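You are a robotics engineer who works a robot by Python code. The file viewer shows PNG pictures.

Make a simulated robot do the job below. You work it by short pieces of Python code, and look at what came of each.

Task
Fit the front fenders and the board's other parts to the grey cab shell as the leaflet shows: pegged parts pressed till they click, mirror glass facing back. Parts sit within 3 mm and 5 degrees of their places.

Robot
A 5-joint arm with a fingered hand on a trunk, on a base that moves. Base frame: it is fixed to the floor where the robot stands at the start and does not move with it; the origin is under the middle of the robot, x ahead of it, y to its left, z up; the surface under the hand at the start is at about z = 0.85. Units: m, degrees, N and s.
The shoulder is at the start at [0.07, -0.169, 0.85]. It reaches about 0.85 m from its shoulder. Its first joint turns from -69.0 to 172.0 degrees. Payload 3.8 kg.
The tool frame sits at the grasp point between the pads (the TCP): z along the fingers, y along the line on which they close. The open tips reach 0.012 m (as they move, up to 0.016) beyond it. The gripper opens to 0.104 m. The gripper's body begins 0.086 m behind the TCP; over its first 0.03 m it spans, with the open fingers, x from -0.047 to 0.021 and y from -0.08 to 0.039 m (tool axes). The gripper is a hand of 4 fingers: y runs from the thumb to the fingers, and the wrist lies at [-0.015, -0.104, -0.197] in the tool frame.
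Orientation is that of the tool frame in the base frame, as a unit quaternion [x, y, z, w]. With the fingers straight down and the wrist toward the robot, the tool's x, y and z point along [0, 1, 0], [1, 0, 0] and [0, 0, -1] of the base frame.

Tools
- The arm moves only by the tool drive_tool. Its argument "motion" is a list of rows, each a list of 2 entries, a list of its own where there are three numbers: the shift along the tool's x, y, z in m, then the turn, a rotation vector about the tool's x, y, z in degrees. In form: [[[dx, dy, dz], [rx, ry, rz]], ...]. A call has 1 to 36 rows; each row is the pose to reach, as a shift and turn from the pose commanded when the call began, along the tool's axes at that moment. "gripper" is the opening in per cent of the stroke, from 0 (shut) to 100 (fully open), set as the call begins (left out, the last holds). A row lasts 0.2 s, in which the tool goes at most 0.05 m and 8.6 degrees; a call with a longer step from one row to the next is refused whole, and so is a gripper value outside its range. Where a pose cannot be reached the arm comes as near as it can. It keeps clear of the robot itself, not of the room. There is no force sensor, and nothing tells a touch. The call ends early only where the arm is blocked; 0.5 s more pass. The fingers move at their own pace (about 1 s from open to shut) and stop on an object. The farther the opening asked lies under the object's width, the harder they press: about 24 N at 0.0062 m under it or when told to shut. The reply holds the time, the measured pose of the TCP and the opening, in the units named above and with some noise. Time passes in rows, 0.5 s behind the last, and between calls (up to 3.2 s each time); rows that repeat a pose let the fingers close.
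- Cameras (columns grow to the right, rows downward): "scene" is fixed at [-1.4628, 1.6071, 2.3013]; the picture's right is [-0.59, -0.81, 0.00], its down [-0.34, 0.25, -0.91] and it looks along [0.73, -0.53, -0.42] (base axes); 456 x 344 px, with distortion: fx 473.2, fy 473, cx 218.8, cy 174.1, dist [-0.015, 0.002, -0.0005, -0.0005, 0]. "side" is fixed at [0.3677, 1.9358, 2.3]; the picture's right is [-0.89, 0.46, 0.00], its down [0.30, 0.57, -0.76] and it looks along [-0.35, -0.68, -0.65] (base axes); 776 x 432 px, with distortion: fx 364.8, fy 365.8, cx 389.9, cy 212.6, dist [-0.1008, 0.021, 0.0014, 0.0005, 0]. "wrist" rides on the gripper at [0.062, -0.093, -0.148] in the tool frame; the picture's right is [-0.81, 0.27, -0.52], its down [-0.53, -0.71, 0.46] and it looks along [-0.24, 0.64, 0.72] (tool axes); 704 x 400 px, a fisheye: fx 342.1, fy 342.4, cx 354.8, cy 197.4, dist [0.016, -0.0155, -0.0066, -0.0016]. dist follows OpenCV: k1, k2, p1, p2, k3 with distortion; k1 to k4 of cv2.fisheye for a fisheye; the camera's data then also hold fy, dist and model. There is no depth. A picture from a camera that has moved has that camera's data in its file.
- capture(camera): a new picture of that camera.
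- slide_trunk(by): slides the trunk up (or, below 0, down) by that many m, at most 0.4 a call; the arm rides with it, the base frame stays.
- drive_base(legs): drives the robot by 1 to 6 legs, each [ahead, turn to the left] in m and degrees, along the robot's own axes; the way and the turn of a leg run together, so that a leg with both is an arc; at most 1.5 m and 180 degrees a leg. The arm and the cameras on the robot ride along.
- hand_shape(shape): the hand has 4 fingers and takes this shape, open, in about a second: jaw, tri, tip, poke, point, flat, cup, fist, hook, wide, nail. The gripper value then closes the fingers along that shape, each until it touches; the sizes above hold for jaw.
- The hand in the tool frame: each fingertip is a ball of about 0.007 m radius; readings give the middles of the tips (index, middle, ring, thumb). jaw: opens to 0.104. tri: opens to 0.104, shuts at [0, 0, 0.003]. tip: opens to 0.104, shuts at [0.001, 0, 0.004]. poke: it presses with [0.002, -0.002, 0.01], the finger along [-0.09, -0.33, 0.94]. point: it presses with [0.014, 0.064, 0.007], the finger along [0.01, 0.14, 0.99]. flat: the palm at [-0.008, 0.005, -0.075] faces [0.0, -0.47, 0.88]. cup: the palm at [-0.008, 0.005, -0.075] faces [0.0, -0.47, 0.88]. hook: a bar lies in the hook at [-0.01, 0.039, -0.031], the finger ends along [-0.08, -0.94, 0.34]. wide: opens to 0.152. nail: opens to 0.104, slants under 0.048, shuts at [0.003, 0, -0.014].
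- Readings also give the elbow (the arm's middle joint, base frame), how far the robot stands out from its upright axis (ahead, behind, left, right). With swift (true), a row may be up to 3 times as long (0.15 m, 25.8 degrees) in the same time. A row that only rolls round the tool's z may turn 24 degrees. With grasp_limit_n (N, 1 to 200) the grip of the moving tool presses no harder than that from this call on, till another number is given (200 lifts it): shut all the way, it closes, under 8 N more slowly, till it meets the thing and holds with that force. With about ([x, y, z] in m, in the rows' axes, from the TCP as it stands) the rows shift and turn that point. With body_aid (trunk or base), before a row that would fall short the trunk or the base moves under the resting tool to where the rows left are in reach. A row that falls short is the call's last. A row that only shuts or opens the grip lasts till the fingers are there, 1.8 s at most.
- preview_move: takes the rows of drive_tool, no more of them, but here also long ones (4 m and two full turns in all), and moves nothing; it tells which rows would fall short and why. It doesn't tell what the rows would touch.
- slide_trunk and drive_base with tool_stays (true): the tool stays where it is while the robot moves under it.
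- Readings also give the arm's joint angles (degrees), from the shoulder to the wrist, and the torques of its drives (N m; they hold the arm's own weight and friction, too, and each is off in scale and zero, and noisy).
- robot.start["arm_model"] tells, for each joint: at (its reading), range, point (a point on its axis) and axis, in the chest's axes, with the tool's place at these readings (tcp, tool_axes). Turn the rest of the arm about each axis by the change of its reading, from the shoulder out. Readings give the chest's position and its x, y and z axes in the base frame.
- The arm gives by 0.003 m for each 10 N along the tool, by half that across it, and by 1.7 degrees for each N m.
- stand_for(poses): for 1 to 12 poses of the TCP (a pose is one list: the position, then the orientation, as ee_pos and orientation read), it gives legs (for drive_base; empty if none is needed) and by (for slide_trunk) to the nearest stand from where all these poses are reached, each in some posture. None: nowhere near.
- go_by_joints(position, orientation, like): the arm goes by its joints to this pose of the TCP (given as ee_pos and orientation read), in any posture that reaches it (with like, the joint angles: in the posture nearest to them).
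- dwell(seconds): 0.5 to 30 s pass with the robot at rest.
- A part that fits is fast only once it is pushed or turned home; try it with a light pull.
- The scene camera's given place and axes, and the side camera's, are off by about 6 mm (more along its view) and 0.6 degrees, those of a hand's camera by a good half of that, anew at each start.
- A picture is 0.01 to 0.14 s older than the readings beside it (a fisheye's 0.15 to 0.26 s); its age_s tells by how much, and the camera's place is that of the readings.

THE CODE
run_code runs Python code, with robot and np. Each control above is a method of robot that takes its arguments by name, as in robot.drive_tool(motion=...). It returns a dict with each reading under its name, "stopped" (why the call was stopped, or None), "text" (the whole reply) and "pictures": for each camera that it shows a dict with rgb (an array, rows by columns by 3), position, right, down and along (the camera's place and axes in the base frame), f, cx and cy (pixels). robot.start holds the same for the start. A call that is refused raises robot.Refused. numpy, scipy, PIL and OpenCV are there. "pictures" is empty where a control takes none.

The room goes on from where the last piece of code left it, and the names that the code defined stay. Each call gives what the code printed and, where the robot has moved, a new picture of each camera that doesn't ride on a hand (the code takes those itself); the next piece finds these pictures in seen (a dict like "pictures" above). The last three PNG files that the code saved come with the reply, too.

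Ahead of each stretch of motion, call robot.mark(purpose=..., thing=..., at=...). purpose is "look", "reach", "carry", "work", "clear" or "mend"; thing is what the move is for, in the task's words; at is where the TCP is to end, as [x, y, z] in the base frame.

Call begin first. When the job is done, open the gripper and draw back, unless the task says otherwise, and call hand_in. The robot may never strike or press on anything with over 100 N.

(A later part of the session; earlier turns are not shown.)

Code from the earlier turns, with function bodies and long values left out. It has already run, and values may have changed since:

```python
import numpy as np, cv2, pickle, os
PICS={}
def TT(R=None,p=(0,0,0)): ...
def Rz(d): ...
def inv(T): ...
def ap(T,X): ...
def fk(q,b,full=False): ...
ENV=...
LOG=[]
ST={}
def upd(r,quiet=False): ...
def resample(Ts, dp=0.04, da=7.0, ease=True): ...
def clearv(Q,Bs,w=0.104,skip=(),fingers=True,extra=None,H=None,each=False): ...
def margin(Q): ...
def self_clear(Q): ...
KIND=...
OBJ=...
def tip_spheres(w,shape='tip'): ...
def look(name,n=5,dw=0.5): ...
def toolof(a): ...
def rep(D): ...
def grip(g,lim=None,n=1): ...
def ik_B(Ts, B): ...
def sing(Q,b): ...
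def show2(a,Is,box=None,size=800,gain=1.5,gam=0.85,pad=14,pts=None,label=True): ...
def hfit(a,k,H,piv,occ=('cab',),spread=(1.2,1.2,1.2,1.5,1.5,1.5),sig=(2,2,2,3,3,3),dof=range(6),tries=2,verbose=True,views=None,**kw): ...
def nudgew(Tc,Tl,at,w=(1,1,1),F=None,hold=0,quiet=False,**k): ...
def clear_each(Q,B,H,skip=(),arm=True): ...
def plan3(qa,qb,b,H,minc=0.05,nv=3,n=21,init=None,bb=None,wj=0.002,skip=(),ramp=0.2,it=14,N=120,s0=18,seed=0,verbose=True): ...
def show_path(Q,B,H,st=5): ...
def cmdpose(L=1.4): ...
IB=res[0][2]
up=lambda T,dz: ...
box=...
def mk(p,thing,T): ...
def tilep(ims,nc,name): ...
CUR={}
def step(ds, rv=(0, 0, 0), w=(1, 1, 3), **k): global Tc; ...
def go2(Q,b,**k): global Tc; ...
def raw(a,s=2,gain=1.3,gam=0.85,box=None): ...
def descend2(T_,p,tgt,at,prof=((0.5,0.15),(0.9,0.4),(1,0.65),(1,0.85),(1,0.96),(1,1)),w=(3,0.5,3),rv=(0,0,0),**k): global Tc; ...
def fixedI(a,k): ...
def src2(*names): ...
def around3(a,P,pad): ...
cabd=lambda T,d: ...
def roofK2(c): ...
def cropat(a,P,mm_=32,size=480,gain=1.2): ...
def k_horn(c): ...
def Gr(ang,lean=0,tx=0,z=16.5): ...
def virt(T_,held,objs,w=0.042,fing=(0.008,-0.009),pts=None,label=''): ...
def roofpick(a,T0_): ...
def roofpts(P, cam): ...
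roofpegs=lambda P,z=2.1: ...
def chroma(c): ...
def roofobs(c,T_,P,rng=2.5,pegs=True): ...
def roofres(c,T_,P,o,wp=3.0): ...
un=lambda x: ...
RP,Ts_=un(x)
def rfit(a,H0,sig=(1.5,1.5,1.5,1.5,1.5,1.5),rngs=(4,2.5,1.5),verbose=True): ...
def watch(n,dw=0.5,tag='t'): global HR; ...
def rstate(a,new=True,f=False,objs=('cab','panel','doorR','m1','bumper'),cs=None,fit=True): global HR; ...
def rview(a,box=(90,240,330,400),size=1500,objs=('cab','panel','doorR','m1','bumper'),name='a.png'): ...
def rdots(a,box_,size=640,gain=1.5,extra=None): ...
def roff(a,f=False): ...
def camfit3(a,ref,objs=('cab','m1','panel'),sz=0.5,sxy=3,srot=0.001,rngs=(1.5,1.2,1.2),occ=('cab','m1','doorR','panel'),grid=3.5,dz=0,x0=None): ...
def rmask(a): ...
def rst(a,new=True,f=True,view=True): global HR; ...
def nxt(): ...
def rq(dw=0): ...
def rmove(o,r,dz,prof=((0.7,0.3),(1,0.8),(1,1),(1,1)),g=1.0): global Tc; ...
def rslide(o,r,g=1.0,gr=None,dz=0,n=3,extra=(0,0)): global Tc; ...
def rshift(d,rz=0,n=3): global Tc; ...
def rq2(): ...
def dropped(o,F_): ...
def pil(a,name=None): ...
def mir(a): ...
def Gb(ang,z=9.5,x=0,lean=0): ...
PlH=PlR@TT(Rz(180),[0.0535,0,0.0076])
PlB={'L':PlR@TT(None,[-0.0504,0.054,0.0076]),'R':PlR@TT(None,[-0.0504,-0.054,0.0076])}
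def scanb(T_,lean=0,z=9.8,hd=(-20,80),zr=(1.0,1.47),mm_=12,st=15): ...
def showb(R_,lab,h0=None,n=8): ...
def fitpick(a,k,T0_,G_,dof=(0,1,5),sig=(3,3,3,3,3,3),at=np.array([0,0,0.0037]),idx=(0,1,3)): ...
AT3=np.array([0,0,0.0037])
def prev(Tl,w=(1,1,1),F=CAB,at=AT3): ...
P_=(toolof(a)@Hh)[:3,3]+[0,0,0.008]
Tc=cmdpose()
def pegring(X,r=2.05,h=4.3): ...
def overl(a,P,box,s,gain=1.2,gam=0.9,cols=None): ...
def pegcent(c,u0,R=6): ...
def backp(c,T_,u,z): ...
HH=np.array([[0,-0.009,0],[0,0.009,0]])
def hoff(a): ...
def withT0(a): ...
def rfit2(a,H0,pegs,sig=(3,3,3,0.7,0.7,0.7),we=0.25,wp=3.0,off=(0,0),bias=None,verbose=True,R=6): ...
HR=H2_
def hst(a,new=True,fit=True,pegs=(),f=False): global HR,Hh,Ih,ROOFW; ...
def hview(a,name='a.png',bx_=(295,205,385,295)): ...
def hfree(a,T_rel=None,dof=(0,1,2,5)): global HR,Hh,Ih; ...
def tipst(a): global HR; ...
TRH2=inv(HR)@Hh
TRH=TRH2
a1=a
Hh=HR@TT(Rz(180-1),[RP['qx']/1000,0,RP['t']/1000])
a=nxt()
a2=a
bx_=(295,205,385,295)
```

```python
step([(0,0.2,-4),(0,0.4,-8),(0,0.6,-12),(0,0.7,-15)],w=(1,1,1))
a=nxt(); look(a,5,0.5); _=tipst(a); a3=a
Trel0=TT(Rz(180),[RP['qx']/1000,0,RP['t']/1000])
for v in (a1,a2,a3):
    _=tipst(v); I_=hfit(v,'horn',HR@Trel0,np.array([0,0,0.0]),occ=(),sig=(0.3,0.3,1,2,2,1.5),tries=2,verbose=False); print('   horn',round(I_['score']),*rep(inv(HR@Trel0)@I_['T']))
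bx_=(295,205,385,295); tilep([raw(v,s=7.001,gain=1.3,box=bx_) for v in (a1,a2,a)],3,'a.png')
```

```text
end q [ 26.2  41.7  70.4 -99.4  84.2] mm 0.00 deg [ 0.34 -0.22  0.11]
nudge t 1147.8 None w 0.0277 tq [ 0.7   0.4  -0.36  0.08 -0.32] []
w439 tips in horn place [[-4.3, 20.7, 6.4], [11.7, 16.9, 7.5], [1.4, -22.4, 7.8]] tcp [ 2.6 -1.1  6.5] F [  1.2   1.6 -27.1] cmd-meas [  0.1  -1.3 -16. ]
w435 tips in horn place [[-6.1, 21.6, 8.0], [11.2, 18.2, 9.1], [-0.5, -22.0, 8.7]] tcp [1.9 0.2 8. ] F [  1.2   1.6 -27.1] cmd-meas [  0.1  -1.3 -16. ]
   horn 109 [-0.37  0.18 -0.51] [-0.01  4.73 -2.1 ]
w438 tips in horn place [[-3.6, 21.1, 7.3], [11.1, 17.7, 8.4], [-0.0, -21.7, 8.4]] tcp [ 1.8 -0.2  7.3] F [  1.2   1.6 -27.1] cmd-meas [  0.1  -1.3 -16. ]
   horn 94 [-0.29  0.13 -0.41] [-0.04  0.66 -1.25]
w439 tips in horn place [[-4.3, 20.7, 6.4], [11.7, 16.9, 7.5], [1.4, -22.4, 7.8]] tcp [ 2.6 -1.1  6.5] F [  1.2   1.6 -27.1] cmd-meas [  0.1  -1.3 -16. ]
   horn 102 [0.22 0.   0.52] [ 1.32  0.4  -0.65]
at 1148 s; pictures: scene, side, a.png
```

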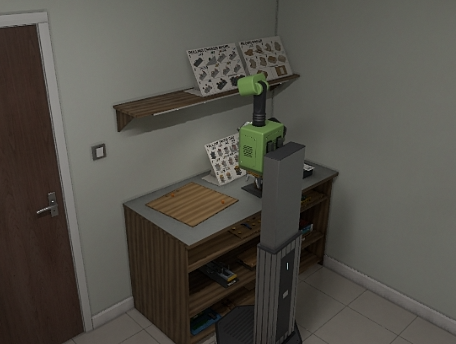

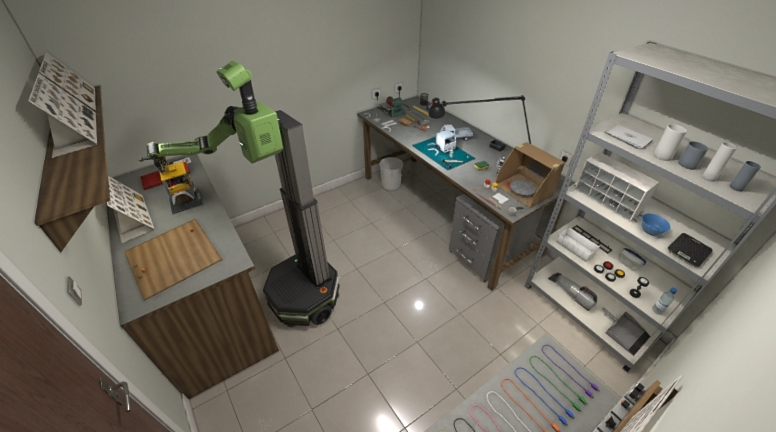

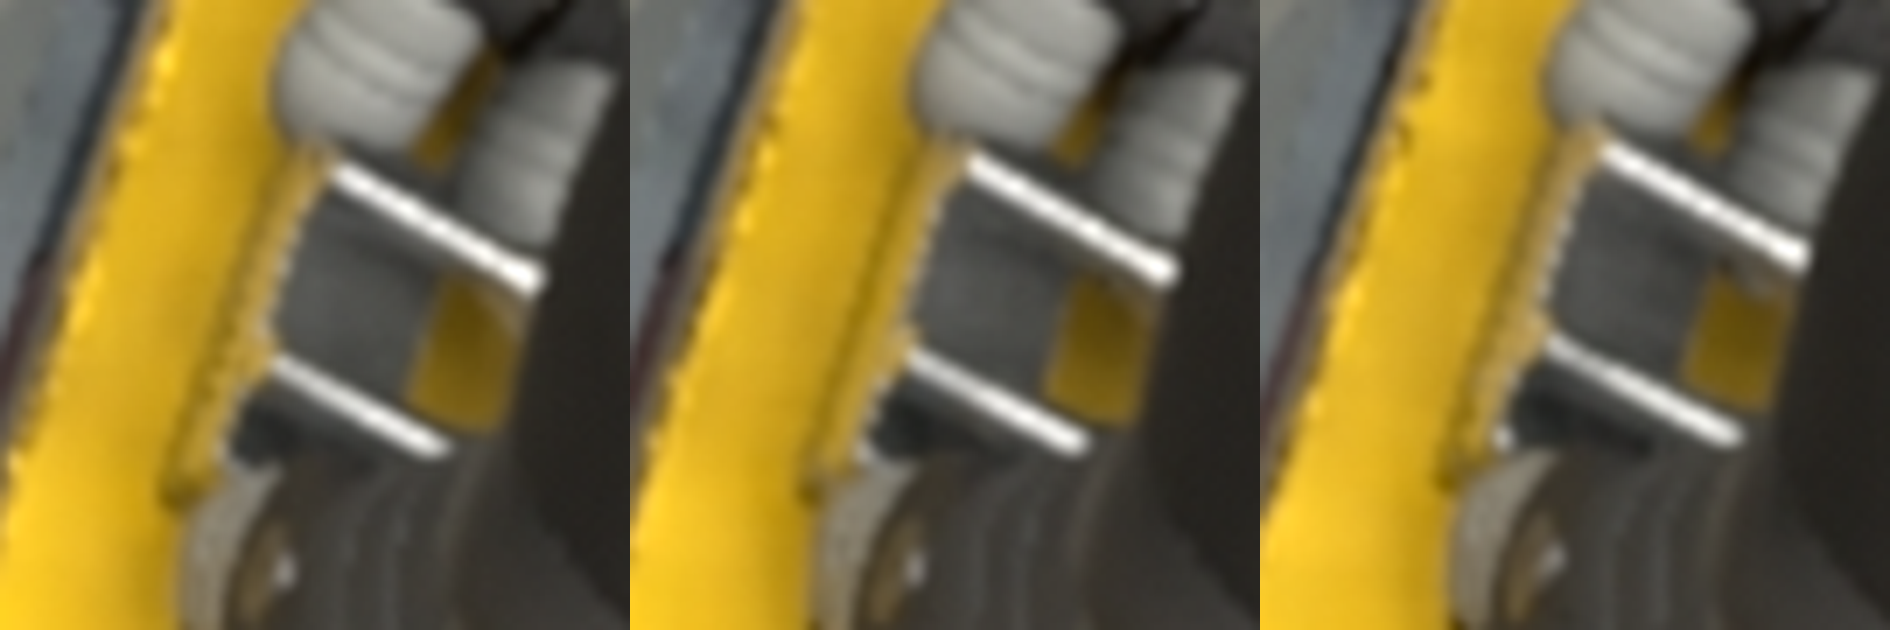

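```python
step([(0,-0.2,6),(0,-0.4,12),(0,-0.4,16),(0,-0.4,18),(0,-0.4,19)],w=(1,1,1))
a=nxt(); look(a,5,0.5); _=tipst(a); a4=a
I_=hfit(a,'horn',HR@Trel0,np.array([0,0,0.0]),occ=(),sig=(0.3,0.3,2,2,2,1.5),tries=3,verbose=True)
tilep([raw(v,s=7.001,gain=1.3,box=bx_) for v in (a2,a3,a)],3,'a.png')
```

```text
end q [  27.2   42.6   72.4 -102.2   83.2] mm 0.00 deg [-0.4   0.27 -0.14]
nudge t 1149.4 None w 0.0257 tq [12.28 13.49  6.74  0.45  0.09] []
w440 tips in horn place [[-6.4, 21.8, 7.4], [12.0, 16.6, 8.8], [-0.3, -22.0, 9.2]] tcp [ 1.5 -0.3  8.1] F [-0.2 -1.9  2.7] cmd-meas [-0.2  1.   1.7]
  hfit w440 score 99 change at piv [-0.53  0.26 -0.64] [-0.44  3.44 -1.26]
  hfit w440 score 78 change at piv [ 0.34 -0.14  2.83] [ 3.58 -2.72 -0.12]
  hfit w440 score 78 change at piv [ 0.35 -0.15  2.79] [ 3.58 -2.64 -0.24]
at 1150 s; pictures: scene, side, a.png
```

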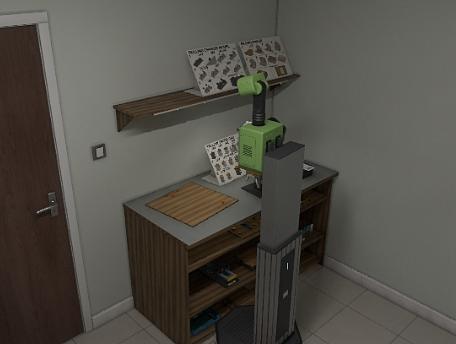

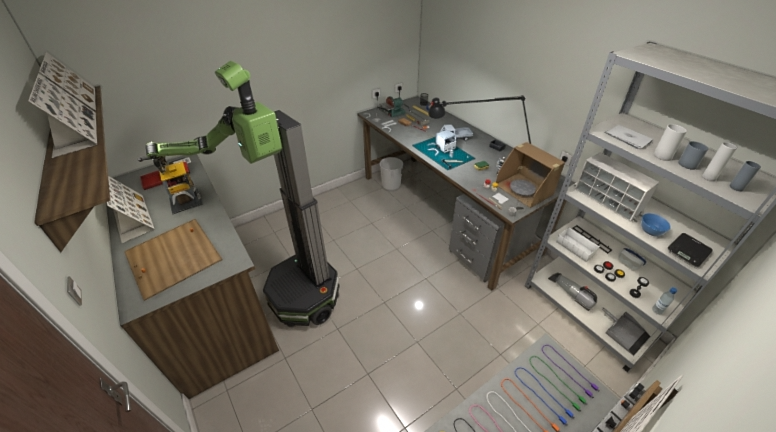

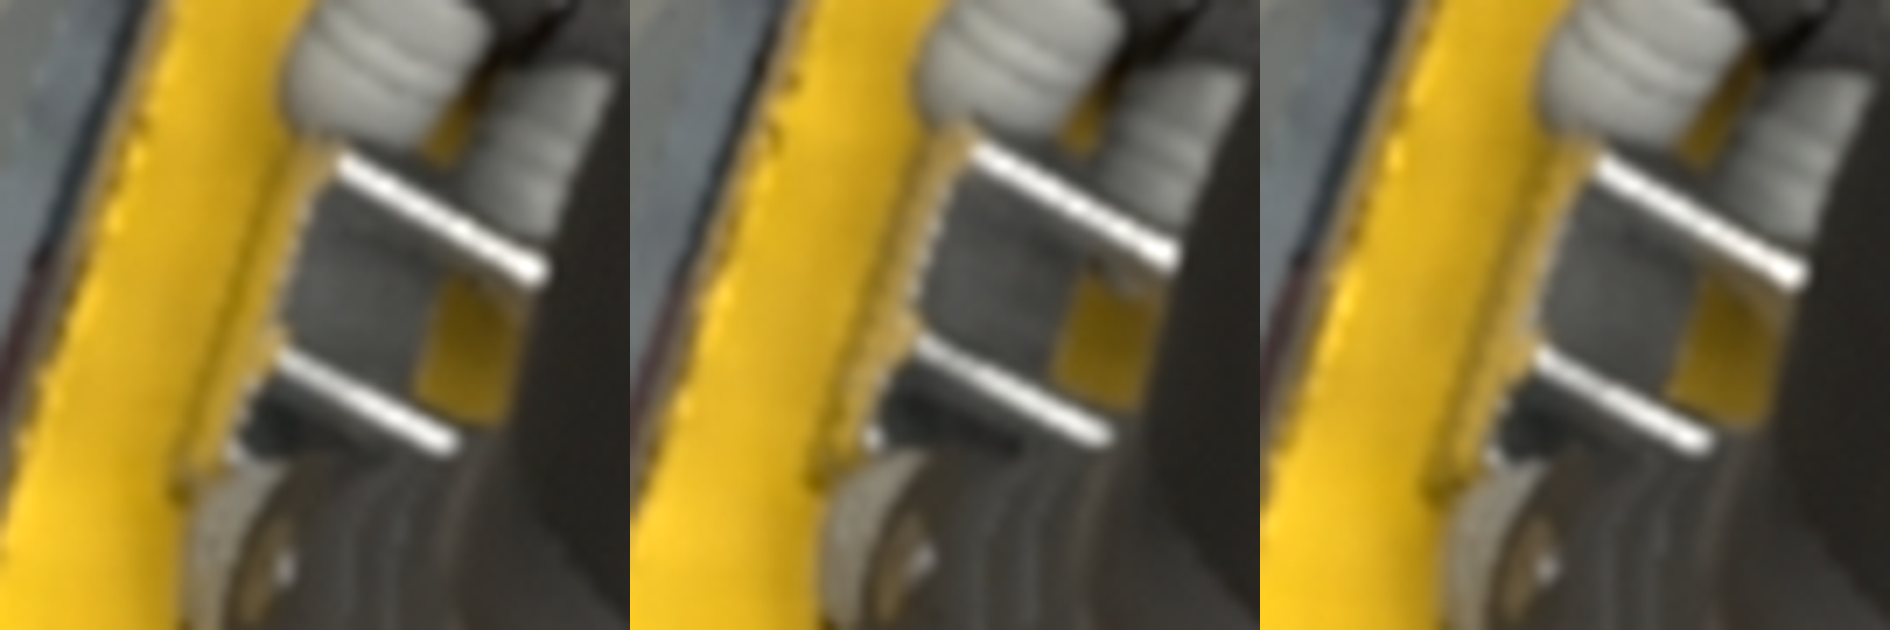

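```python
mk('clear','horn',up(Tc,30))
step([(0,-0.4,-2.5),(0,-0.4,-2.7)],w=(1,1,1))
step([(0,0,0.2),(0,0,0.5),(0,0,2),(0,0,9),(0,0,20),(0,0,30)],w=(1,1,1),gripper=41)
a=nxt(); look(a,5,0.5); o,r=hfree(a,dof=range(6)); hview(a,bx_=(275,215,375,315))
OBJ['horn']['T']=PlH.copy(); OBJ['horn']['ver']=OBJ['horn'].get('ver',0)+1
ENV['a_horn']=box(np.array([0.006,0,0.0095]),np.array([0.013,0.017,0.0095]),F=PlH)
print(src2('box','scanb','showb','ik','path_w')); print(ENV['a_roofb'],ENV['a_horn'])
```

```text
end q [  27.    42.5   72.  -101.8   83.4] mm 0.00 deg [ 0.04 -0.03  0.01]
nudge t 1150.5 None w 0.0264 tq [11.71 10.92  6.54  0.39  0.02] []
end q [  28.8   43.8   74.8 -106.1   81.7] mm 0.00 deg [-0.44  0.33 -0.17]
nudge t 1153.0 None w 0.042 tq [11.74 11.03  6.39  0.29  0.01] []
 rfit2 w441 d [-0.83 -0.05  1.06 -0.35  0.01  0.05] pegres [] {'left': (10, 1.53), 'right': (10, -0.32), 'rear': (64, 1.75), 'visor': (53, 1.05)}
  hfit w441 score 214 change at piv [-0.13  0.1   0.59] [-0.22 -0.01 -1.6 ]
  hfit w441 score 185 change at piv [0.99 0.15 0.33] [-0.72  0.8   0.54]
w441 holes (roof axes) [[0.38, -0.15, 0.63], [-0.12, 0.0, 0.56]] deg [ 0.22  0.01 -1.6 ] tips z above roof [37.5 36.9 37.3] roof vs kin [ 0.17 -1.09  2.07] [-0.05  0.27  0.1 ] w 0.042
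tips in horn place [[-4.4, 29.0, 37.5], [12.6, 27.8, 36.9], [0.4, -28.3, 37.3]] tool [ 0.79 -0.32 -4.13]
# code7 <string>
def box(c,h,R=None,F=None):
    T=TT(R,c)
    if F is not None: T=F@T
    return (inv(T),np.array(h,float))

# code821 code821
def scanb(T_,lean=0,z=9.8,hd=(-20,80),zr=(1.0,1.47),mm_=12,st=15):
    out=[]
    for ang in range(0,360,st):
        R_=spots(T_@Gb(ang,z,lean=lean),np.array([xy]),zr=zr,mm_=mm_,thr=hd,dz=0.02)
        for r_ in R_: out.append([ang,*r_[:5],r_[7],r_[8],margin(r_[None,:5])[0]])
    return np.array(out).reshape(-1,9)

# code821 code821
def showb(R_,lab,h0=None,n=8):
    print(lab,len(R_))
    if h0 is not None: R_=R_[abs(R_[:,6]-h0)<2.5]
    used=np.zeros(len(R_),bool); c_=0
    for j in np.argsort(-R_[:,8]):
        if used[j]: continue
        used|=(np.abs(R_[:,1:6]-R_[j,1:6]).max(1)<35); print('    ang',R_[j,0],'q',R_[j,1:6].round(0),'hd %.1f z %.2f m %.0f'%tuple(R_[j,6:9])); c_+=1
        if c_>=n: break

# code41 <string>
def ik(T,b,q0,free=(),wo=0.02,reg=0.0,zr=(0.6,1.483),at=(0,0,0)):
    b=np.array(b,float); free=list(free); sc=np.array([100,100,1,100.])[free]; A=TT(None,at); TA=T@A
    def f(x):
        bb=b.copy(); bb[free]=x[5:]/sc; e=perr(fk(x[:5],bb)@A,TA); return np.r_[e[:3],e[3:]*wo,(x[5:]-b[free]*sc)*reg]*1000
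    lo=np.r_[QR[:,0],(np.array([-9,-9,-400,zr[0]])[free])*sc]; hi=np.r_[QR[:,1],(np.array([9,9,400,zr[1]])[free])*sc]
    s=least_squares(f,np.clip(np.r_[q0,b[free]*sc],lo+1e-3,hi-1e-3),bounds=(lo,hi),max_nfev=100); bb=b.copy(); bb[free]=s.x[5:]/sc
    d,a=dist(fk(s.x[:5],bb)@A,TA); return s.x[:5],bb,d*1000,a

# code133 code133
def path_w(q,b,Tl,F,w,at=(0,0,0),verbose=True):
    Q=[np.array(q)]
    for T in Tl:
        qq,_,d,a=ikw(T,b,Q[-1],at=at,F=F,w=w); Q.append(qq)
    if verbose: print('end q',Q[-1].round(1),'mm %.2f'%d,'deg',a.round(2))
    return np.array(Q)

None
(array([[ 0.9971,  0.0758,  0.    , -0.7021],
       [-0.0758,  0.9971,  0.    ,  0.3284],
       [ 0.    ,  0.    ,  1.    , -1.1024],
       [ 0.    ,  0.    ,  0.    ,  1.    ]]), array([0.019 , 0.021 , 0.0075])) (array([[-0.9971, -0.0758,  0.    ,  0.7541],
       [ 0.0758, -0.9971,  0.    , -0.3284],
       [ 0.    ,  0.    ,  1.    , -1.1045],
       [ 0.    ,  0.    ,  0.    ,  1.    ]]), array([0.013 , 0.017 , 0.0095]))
at 1153 s; pictures: scene, side, a.png
```

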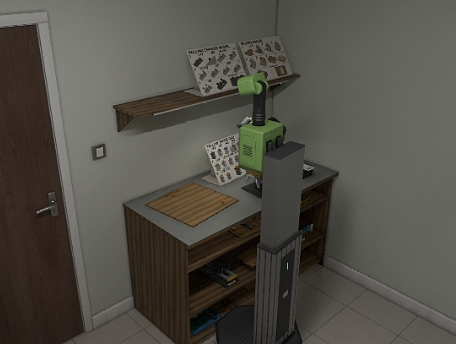

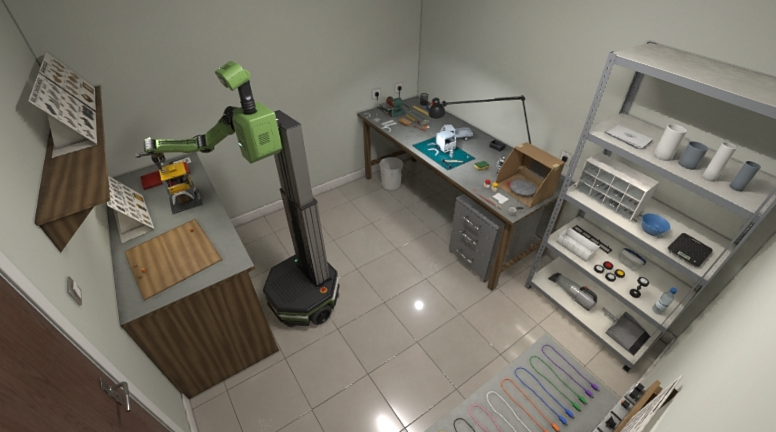

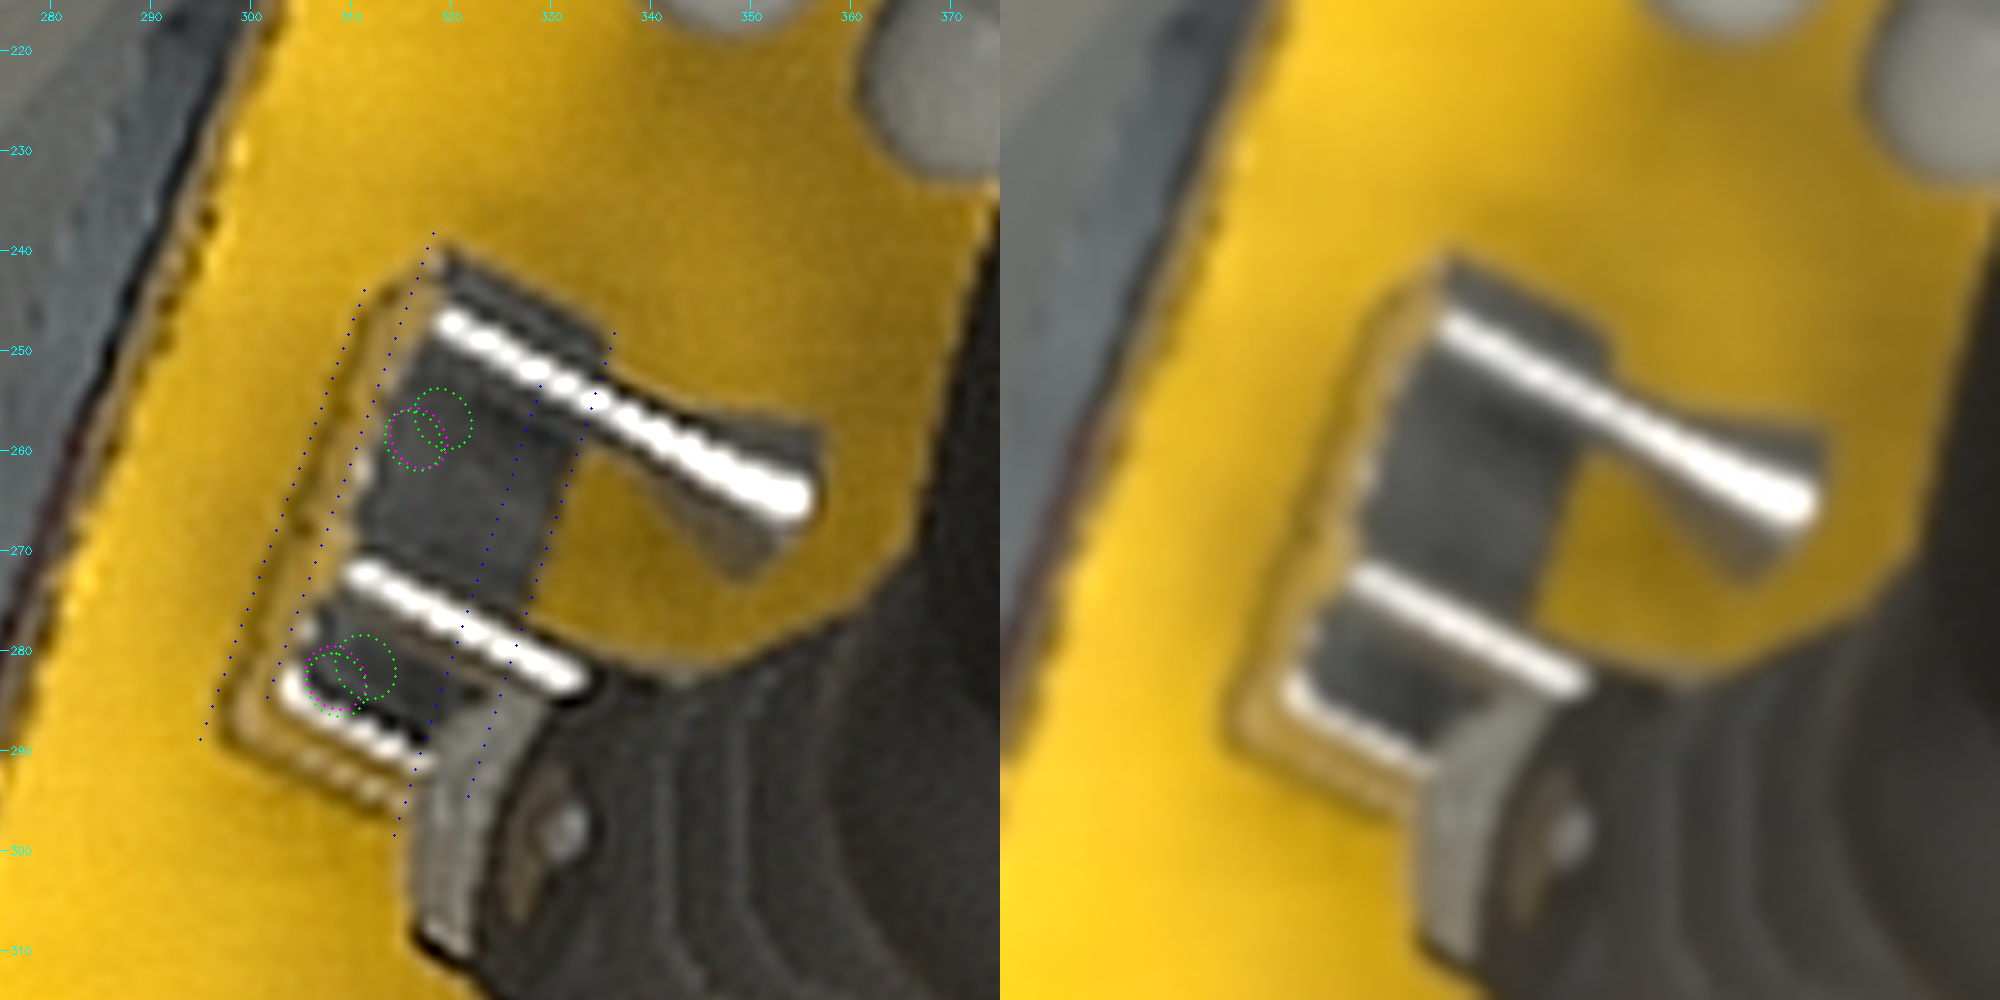

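```python
b0=ST['bb'].copy(); xyn=b0[:2]
HDS=np.array([-25,-20,-15,-10,-5,0,5,10,b0[2],20,25,30,35,40,45,50,55.]); ZS=np.array([1.2,1.25,1.3,1.34,1.38,1.41,1.44,b0[3]])
hh,zz=np.meshgrid(HDS,ZS,indexing='ij'); BG=np.c_[np.tile(xyn,(hh.size,1)),hh.ravel(),zz.ravel()]
def yawsol(Tp,B,z=10.5,mm_=10):
    A=np.arange(0,361,3.); Rr=[ik_B(Tp@Gb(an,z),B) for an in A]; g=np.array([r_[1] for r_ in Rr]); Q=np.array([r_[0] for r_ in Rr]); out=[]
    for i,j in zip(*np.where((g[:-1]*g[1:]<=0)&(np.abs(g[:-1])<20)&(np.abs(g[1:])<20))):
        f=g[i,j]/(g[i,j]-g[i+1,j]+1e-12)
        if np.abs(Q[i,j]-Q[i+1,j]).max()>40: continue
        q=Q[i,j]*(1-f)+Q[i+1,j]*f; m_=margin(q[None])[0]
        if m_>mm_ and self_clear(q[None])[0]>0.02: out.append([j,A[i]+3*f,*q,m_])
    return np.array(out).reshape(-1,8)
TB1=OBJ['bc1']['T']; TB2=OBJ['bc2']['T']; print(TB1[:3,3],TB2[:3,3],PlB['L'][:3,3],PlB['R'][:3,3])
YS={k:yawsol(T_,BG) for k,T_ in dict(b1=TB1,b2=TB2,L=PlB['L'],R=PlB['R']).items()}
for k,S_ in YS.items():
    print(k,'rows heading, cols trunk',ZS.round(2))
    for i,hd in enumerate(HDS):
        s=''
        for j in range(len(ZS)):
            R_=S_[S_[:,0]==i*len(ZS)+j]; s+='%-16s'%(' '.join('%d/%d'%(r_[1],r_[7]) for r_ in R_) or '.')
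        if s.strip('. '): print('  %5.1f'%hd,s)
```

```text
[0.7106 0.0542 0.8566] [0.9802 0.269  0.8566] [ 0.6751 -0.2239  1.095 ] [ 0.6833 -0.3316  1.095 ]
b1 rows heading, cols trunk [1.2  1.25 1.3  1.34 1.38 1.41 1.44 1.47]
    5.0 257/15          257/24          257/24          258/24          258/24          258/24          258/24          .               
   10.0 251/14          252/24          254/30          254/30          255/29          256/29          256/29          .               
   14.7 245/11          247/22          250/30          251/36          253/35          254/34          .               .               
   20.0 277/12          241/19          245/27          247/33          250/40          252/40          .               .               
   25.0 340/17          233/15          239/25          243/31          247/38          250/44          .               .               
   30.0 .               339/12          231/23          238/30          244/36          248/42          .               116/14          
   35.0 .               .               216/14 291/13 318/11229/29          240/35          .               .               129/11 254/48   
   40.0 .               .               .               202/12          231/34          243/40          251/40          145/12 256/43   
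   45.0 .               .               .               260/11          .               189/16 240/34 243/31174/14 255/33   164/17 260/36   
   50.0 .               .               .               .               251/16          242/25 244/24 300/14208/34 278/22   188/27 271/28   
   55.0 .               .               .               .               .               239/16 240/16   228/27 304/15   211/37 289/21   
b2 rows heading, cols trunk [1.2  1.25 1.3  1.34 1.38 1.41 1.44 1.47]
   25.0 268/24          .               .               .               .               .               .               .               
   30.0 264/33          265/24          .               .               .               .               .               .               
   35.0 259/40          260/33          262/20          .               .               .               .               .               
   40.0 253/40          254/39          256/28          259/12          .               .               .               .               
   45.0 246/36          248/42          250/33          253/22          .               .               .               .               
   50.0 237/32          240/41          243/37          247/27          .               .               .               .               
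   55.0 227/27          229/36          234/37          239/29          245/15          .               .               .               
L rows heading, cols trunk [1.2  1.25 1.3  1.34 1.38 1.41 1.44 1.47]
  -25.0 .               .               .               241/10          241/16          241/20          .               .               
  -20.0 .               .               .               .               235/14          235/18          235/23          236/28          
  -15.0 .               .               .               .               229/11          229/16          230/21          230/27          
  -10.0 .               .               .               .               .               222/13          223/18          224/24          
   -5.0 316/10          313/12          305/14          295/16          280/15          267/12          215/14          217/20          
    0.0 345/12          343/14          335/17          325/20          311/21          297/20          275/16          207/15          
    5.0 .               .               .               .               343/15          328/16          312/16          286/15          
   10.0 .               .               .               .               .               .               340/10          320/12          
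R rows heading, cols trunk [1.2  1.25 1.3  1.34 1.38 1.41 1.44 1.47]
  -25.0 .               .               225/14          225/18          225/24          225/28          225/31          226/31          
  -20.0 .               .               219/10          219/15          219/21          219/25          220/29          221/35          
  -15.0 .               .               .               212/12          212/17          213/22          213/26          214/31          
  -10.0 .               282/10          275/11          266/11          204/13 257/10   204/17          205/22          207/28          
   -5.0 304/15          301/17          294/19          286/21          273/17          194/12 262/13   195/17          197/23          
    0.0 321/19          319/21          313/21          306/19          294/18          283/16          182/10 268/13   184/15          
    5.0 337/19          336/17          331/16          323/16          313/16          303/15          291/15          272/13          
   10.0 .               350/11          345/10          338/11          328/12          319/12          308/13          294/13          
   14.7 .               .               .               .               .               .               320/10          308/11
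at 1153 s; pictures: none, as the robot has not moved
```

```python
def yaw1(Tp,b,z=10.3):
    S_=yawsol(Tp,np.array([b]),z=z,mm_=5); return S_
bB=np.r_[xyn,4.5,1.42]
for k,T_ in dict(b1=TB1,R=PlB['R'],L=PlB['L']).items():
    for dz in (0,30,60):
        for r_ in yaw1(up(T_,dz),bB): print(k,dz,r_[1:].round(0),'sing',sing(r_[None,2:7],bB).round(3))
Hs=tip_spheres(0.034,'tri')
S_=yaw1(up(TB1,65),bB)[0]; qA=S_[2:7]
b0=ST['bb'].copy()
for b_ in (b0,np.r_[xyn,4.5,b0[3]],bB): print(fk(qA,b_)[:3,3].round(3),clearv(qA[None],b_[None],H=Hs,each=True))
S0=yaw1(TB1,bB)[0]; print(clearv(S0[None,2:7],bB[None],H=Hs,each=True),(ap(ENV['board'][0],TB1[:3,3])*1000).round(1),ENV['board'][1])
best=None
for s in range(2):
    Q_=plan3(ST['q'],qA,b0,Hs,minc=0.06,seed=s)
    L_=np.linalg.norm(np.diff(clear_each(Q_,np.tile(b0,(41,1)),Hs)[1],axis=0),axis=1).sum()
    if best is None or L_<best[0]: best=(L_,Q_)
Qs=best[1]; show_path(Qs,b0,Hs,st=4); print(len(resample([fk(q,b0) for q in Qs],dp=0.04,da=7.8)))
print(src2('k_beacon') if 'k_beacon' in globals() else KIND['beacon'])
```

```text
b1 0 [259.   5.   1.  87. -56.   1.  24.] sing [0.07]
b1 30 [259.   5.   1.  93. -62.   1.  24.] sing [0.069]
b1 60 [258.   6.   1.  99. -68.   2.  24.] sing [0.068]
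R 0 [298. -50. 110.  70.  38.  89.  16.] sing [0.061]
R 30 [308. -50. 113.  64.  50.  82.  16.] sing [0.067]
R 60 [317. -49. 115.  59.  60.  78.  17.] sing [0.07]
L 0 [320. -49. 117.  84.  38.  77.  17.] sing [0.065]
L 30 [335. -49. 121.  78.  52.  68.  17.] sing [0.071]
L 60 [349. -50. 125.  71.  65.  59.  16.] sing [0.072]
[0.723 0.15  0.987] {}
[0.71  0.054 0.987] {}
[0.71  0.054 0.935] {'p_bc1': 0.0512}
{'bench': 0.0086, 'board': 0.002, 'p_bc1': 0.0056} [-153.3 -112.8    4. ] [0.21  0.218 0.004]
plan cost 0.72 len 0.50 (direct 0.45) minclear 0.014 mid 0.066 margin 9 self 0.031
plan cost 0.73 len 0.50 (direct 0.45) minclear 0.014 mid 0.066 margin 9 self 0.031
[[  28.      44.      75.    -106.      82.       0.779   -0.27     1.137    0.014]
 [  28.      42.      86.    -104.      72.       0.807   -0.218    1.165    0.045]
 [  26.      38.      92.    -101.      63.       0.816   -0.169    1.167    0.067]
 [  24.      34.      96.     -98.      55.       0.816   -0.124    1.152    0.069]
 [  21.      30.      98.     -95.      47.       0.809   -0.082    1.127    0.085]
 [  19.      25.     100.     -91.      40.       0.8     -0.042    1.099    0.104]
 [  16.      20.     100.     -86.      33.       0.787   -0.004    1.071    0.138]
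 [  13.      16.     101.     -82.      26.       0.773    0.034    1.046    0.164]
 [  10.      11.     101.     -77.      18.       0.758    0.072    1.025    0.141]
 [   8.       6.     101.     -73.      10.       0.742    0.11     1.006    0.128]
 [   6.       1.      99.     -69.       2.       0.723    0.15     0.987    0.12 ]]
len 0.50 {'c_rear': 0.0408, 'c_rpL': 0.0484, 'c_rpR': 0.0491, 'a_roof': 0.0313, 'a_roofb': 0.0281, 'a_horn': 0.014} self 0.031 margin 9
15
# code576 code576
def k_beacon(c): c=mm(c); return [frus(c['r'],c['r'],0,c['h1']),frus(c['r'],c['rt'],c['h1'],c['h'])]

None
at 1153 s; pictures: none, as the robot has not moved
```

```python
bB=np.r_[b0[:3],1.405]
for dz in (0,30,55):
    for r_ in yaw1(up(TB1,dz),bB): print(dz,r_[1:].round(0),'sing',sing(r_[None,2:7],bB).round(3),'self',self_clear(r_[None,2:7]).round(3))
S_=yaw1(up(TB1,50),bB)[0]; qA=S_[2:7]; ANG=yaw1(TB1,bB)[0][1]
best=None
for s in range(2):
    Q_=plan3(ST['q'],qA,b0,Hs,minc=0.06,seed=s)
    L_=np.linalg.norm(np.diff(clear_each(Q_,np.tile(b0,(41,1)),Hs)[1],axis=0),axis=1).sum()
    if best is None or L_<best[0]: best=(L_,Q_)
Qs=best[1]; show_path(Qs,b0,Hs,st=4)
assert clear_each(Qs,np.tile(b0,(41,1)),Hs)[0][4:].min()>0.03
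mk('reach','beacon',TB1@Gb(ANG,10.3))
go2(Qs,b0,gripper=32)
r_=upd(robot.slide_trunk(by=bB[3]-ST['b'][3]),True); print(r_['stopped'],ST['b'])
Tc=cmdpose(); ST['bb']=ST['b'].copy()
a=nxt(); look(a,5,0.5); base_=LOG[-2:]
IB,p,r=fitpick(a,'beacon',TB1,Gb(ANG,10.3),dof=(0,1),sig=(5,5,3,3,3,3))
P_=TB1[:3,3]+[0,0,0.009]; b_=around3(a,P_,40)
tilep([show2(a,[IB],box=b_,size=800,gain=1.3),raw(a,s=800/(b_[2]-b_[0]),gain=1.3,box=b_)],2,'a.png')
```

```text
0 [254.  -1.  12.  96. -60.  20.  35.] sing [0.066] self [0.06]
30 [253.  -1.  12. 102. -66.  21.  35.] sing [0.065] self [0.062]
55 [252.  -0.  13. 106. -71.  22.  36.] sing [0.064] self [0.063]
plan cost 0.63 len 0.43 (direct 0.36) minclear 0.014 mid 0.066 margin 9 self 0.063
plan cost 0.63 len 0.43 (direct 0.36) minclear 0.014 mid 0.065 margin 9 self 0.063
[[  28.      44.      75.    -106.      82.       0.779   -0.27     1.137    0.014]
 [  28.      42.      86.    -103.      74.       0.808   -0.219    1.166    0.046]
 [  25.      39.      93.    -100.      66.       0.816   -0.176    1.171    0.071]
 [  22.      37.      99.     -97.      59.       0.812   -0.14     1.159    0.066]
 [  18.      34.     102.     -93.      52.       0.803   -0.108    1.136    0.069]
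 [  14.      30.     104.     -89.      45.       0.79    -0.079    1.109    0.078]
 [  11.      27.     105.     -85.      40.       0.776   -0.051    1.082    0.094]
 [   8.      23.     106.     -81.      35.       0.761   -0.023    1.056    0.121]
 [   5.      20.     106.     -77.      31.       0.747    0.005    1.033    0.146]
 [   3.      16.     106.     -74.      27.       0.73     0.031    1.011    0.125]
 [  -0.      13.     105.     -70.      22.       0.71     0.054    0.987    0.102]]
len 0.43 {'c_rear': 0.0408, 'c_rpL': 0.0484, 'c_rpR': 0.0491, 'a_roof': 0.0313, 'a_roofb': 0.0281, 'a_horn': 0.014} self 0.063 margin 9
rows 14 t 1157.2 None q [  0.   12.6 105.2 -70.4  21.6] w 0.0349 tq [ 7.7   3.05  8.15  0.76 -0.02] err [ 2.95  0.94 -0.38] []
None [ 0.1794  0.1747 14.7144  1.4052]
Traceback (most recent call last):
  File "code860", line 17, in <module>
    IB,p,r=fitpick(a,'beacon',TB1,Gb(ANG,10.3),dof=(0,1),sig=(5,5,3,3,3,3))
           ~~~~~~~^^^^^^^^^^^^^^^^^^^^^^^^^^^^^^^^^^^^^^^^^^^^^^^^^^^^^^^^^
  File "code823", line 8, in fitpick
    DL[a]=np.zeros(6); I=inst(k,[a],T0_,dof=dof,sig=sig,sp=0.0007); icoarse(I,(1.5,1.5,0,0,0,1 if 5 in dof else 0),n=200); bundle([I],verbose=False,rngs=(2.5,2,1.5,1.2)); T_=I['T']
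                         ~~~~^^^^^^^^^^^^^^^^^^^^^^^^^^^^^^^^^^^^^
KeyError: 'beacon'
at 1159 s; pictures: scene, side
```

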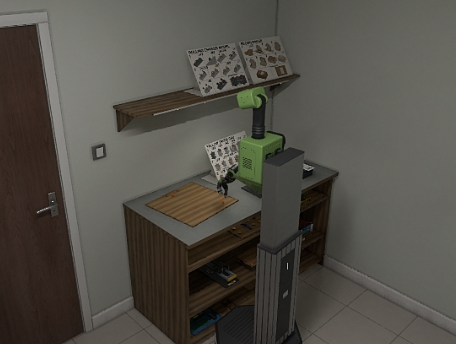

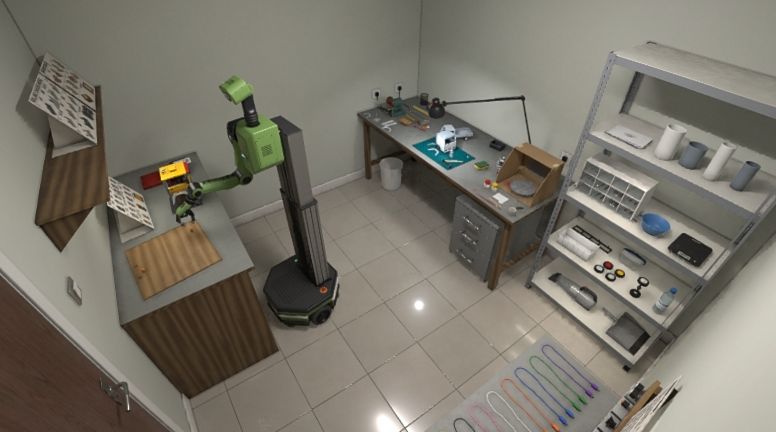

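```python
print(a,ST['r']['t'],ST['q'],ST['b'],ST['r']['gripper_width'])
IB,p,r=fitpick(a,'bc1',TB1,Gb(ANG,10.3),dof=(0,1),sig=(5,5,3,3,3,3))
P_=TB1[:3,3]+[0,0,0.009]; b_=around3(a,P_,40)
tilep([show2(a,[IB],box=b_,size=800,gain=1.3),raw(a,s=800/(b_[2]-b_[0]),gain=1.3,box=b_)],2,'a.png'); print(KIND['beacon'][1])
```

```text
w442 1159.1 [ -0.1  12.6 105.2 -70.3  21.7] [ 0.1795  0.1747 14.7144  1.4052] 0.0349
w442 score 139 moved [-0.17  1.71  0.  ] [0. 0. 0.] | tcp [ 0.2  0.1 59.2] deg [ 0.23  0.24 -1.94] tips [[24.2, 1.3, 58.5], [20.6, -15.3, 59.7], [-22.1, 6.9, 60.2]]
{'r': np.float64(8.55637186661343), 'rt': np.float64(5.73648921236449), 'h1': np.float64(13.662964710984573), 'h': np.float64(18.83334358494442)}
at 1159 s; pictures: a.png
```

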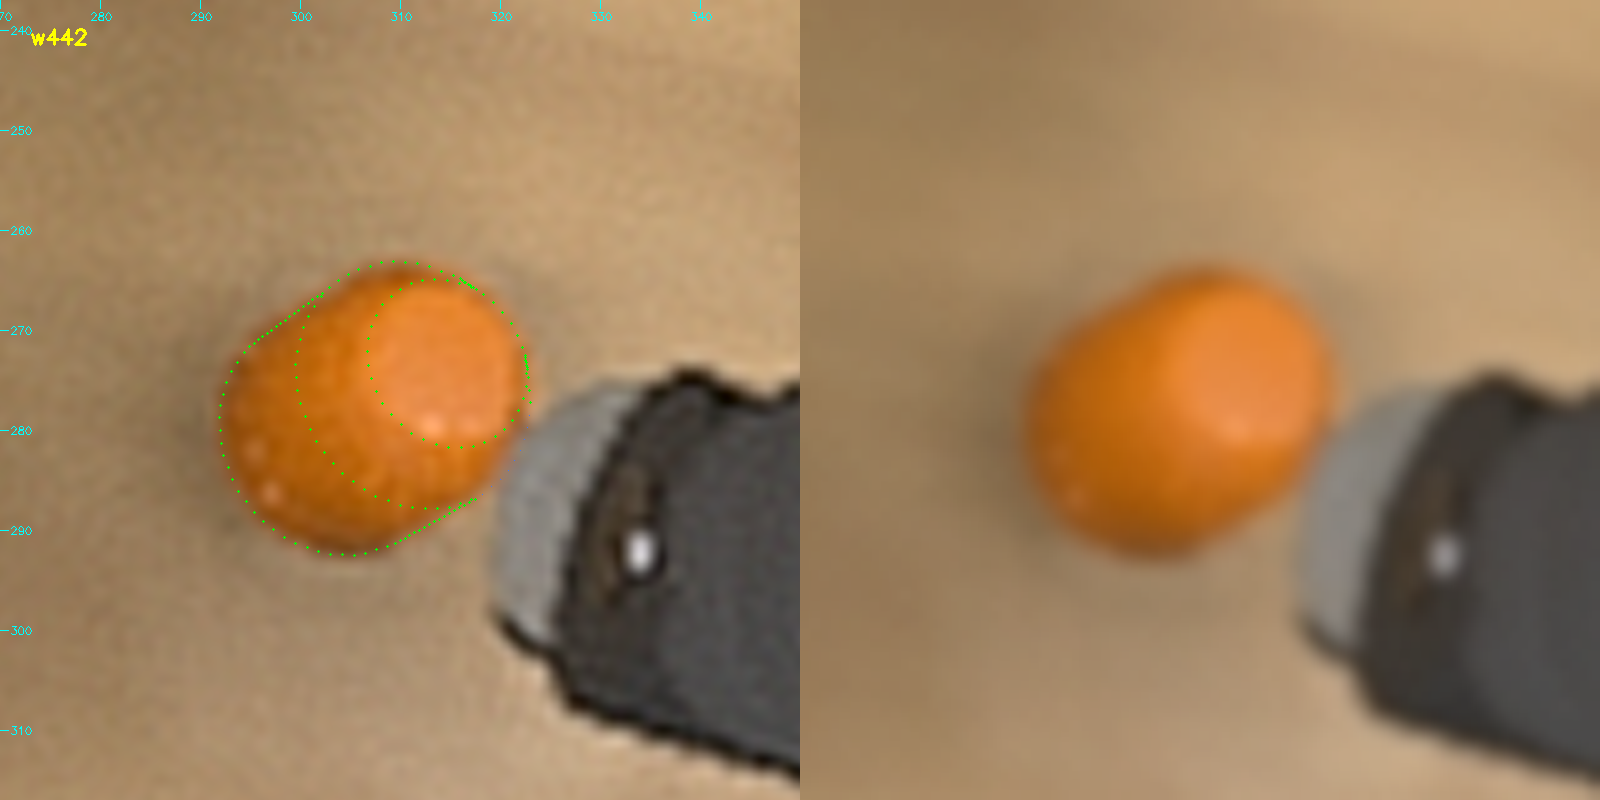

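```python
WB=(3,3,0.03)
descend2(IB['T'],p,(-1.2,0,10.0),AT3,prof=((0.5,0.2),(0.9,0.5),(1,0.75),(1,0.92),(1,1)),w=WB,rv=(-r[0],-r[1],0))
a=nxt(); look(a,5,0.5)
IB,p,r=fitpick(a,'bc1',IB['T'],Gb(ANG,10.3),dof=(0,1),sig=(3,3,3,3,3,3))
b_=around3(a,P_,45)
tilep([show2(a,[IB],box=b_,size=800,gain=1.3),raw(a,s=800/(b_[2]-b_[0]),gain=1.3,box=b_)],2,'a.png')
```

```text
end q [ -1.4  11.6  96.6 -59.6  19.4] mm 0.00 deg [0.   0.   2.06]
nudge t 1160.9 None w 0.0349 tq [6.43 3.87 7.37 0.93 0.01] []
w443 score 93 moved [-0.53 -0.12  0.  ] [0. 0. 0.] | tcp [-2.   0.1 10.5] deg [-0.07  0.16  0.4 ] tips [[21.9, 2.3, 9.9], [19.0, -14.5, 11.2], [-24.6, 6.0, 11.5]]
at 1161 s; pictures: scene, side, a.png
```

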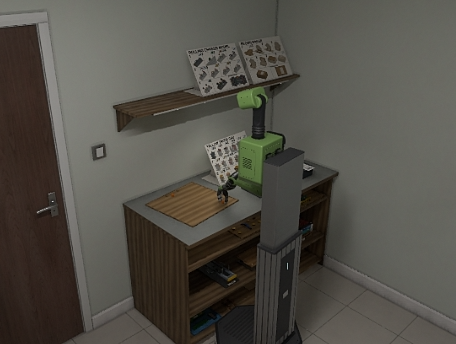

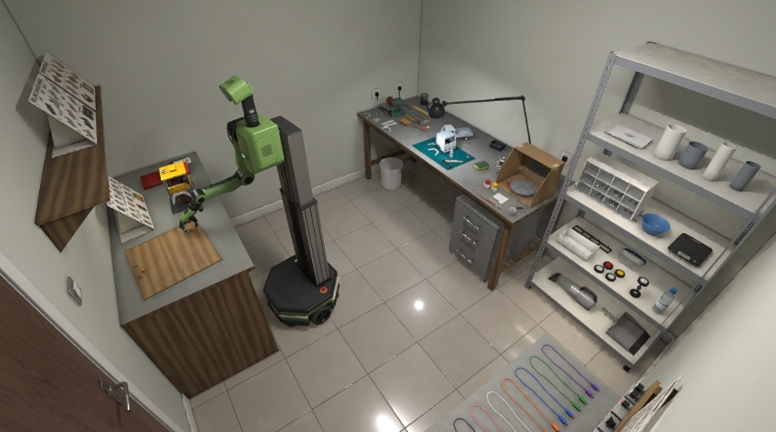

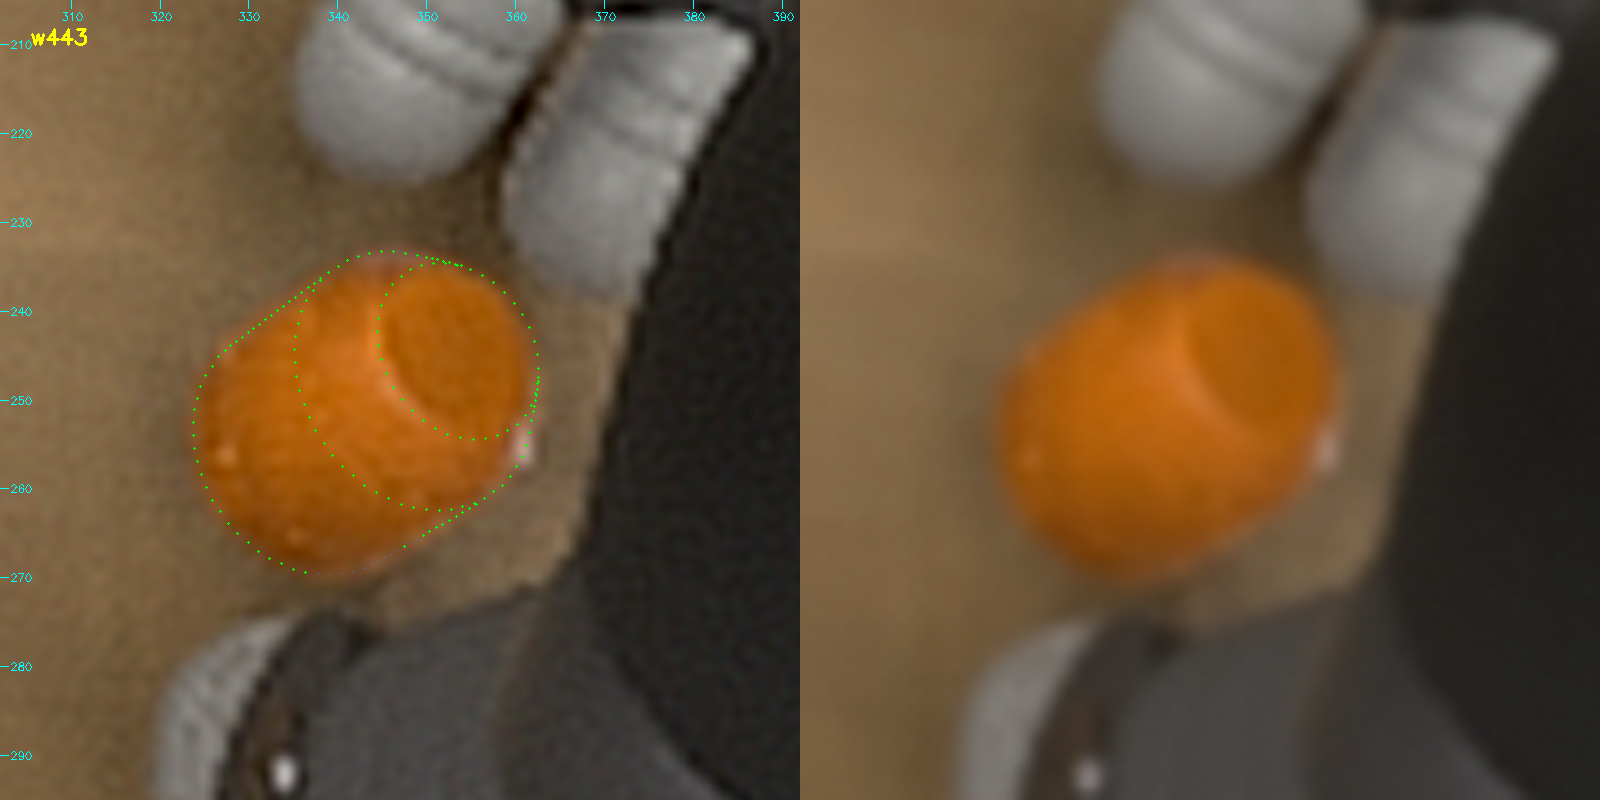

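```python
r_=grip(6,lim=12,n=2)
a0=nxt(); look(a0,5,0.5)
IB,p,r=fitpick(a0,'bc1',IB['T'],Gb(ANG,10.3),dof=(0,1),sig=(3,3,3,3,3,3))
Hb=inv(toolof(a0))@IB['T']; print('beacon in tool',(Hb[:3,3]*1000).round(1))
ok=0.009<ST['r']['gripper_width']<0.019
if ok:
    ENV.pop('p_bc1',None); mk('carry','beacon',PlB['R']@Gb(213,10.3))
    Tc=nudgew(Tc,[up(Tc,z) for z in (3,10,22,35)],AT3,w=WB,F=IB['T'])
    a=nxt(); look(a,5,0.5)
    Ib=hfit(a,'bc1',Hb,np.array([0,0,0.010]),occ=(),sig=(1,1,1,3,3,0.01),dof=range(5)); print(PICS[a]['r']['fingertips'],PICS[a]['r']['gripper_width'])
else: a=a0; Ib=IB
b_=(305,205,385,285)
tilep([show2(a0,[IB],box=b_,size=640,gain=1.4),show2(a,[Ib],box=b_,size=640,gain=1.4),raw(a,s=8.001,gain=1.4,box=b_)],3,'a.png')
```

```text
grip t 1162.7 w 0.015 tips [0.008, 0.0133, 0.0042] [0.0002, -0.0121, 0.0019] None
w444 score 14 moved [-0.09 -1.06  0.  ] [0. 0. 0.] | tcp [-1.8  1.2 10.9] deg [-0.07  0.12  0.4 ] tips [[11.7, 6.4, 11.3], [8.1, -10.4, 12.0], [-13.4, 4.6, 12.7]]
beacon in tool [-0.6  2.1 14.6]
end q [ -1.1  12.5 103.2 -66.8  20.9] mm 0.00 deg [-0.   -0.   -1.26]
nudge t 1164.5 None w 0.0136 tq [7.57 3.43 8.16 0.78 0.14] []
  hfit w445 score 14 change at piv [-0.39  0.17 -0.22] [1.29 1.39 0.  ]
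  hfit w445 score 14 change at piv [-0.4   0.17 -0.22] [ 1.19  1.43 -0.03]
[[0.0086, 0.0116, 0.0032], [-0.0085, 0.0126, 0.0026], [-0.0248, -0.004, -0.0648], [0.0, -0.0128, 0.0021]] 0.0129
at 1165 s; pictures: scene, side, a.png
```

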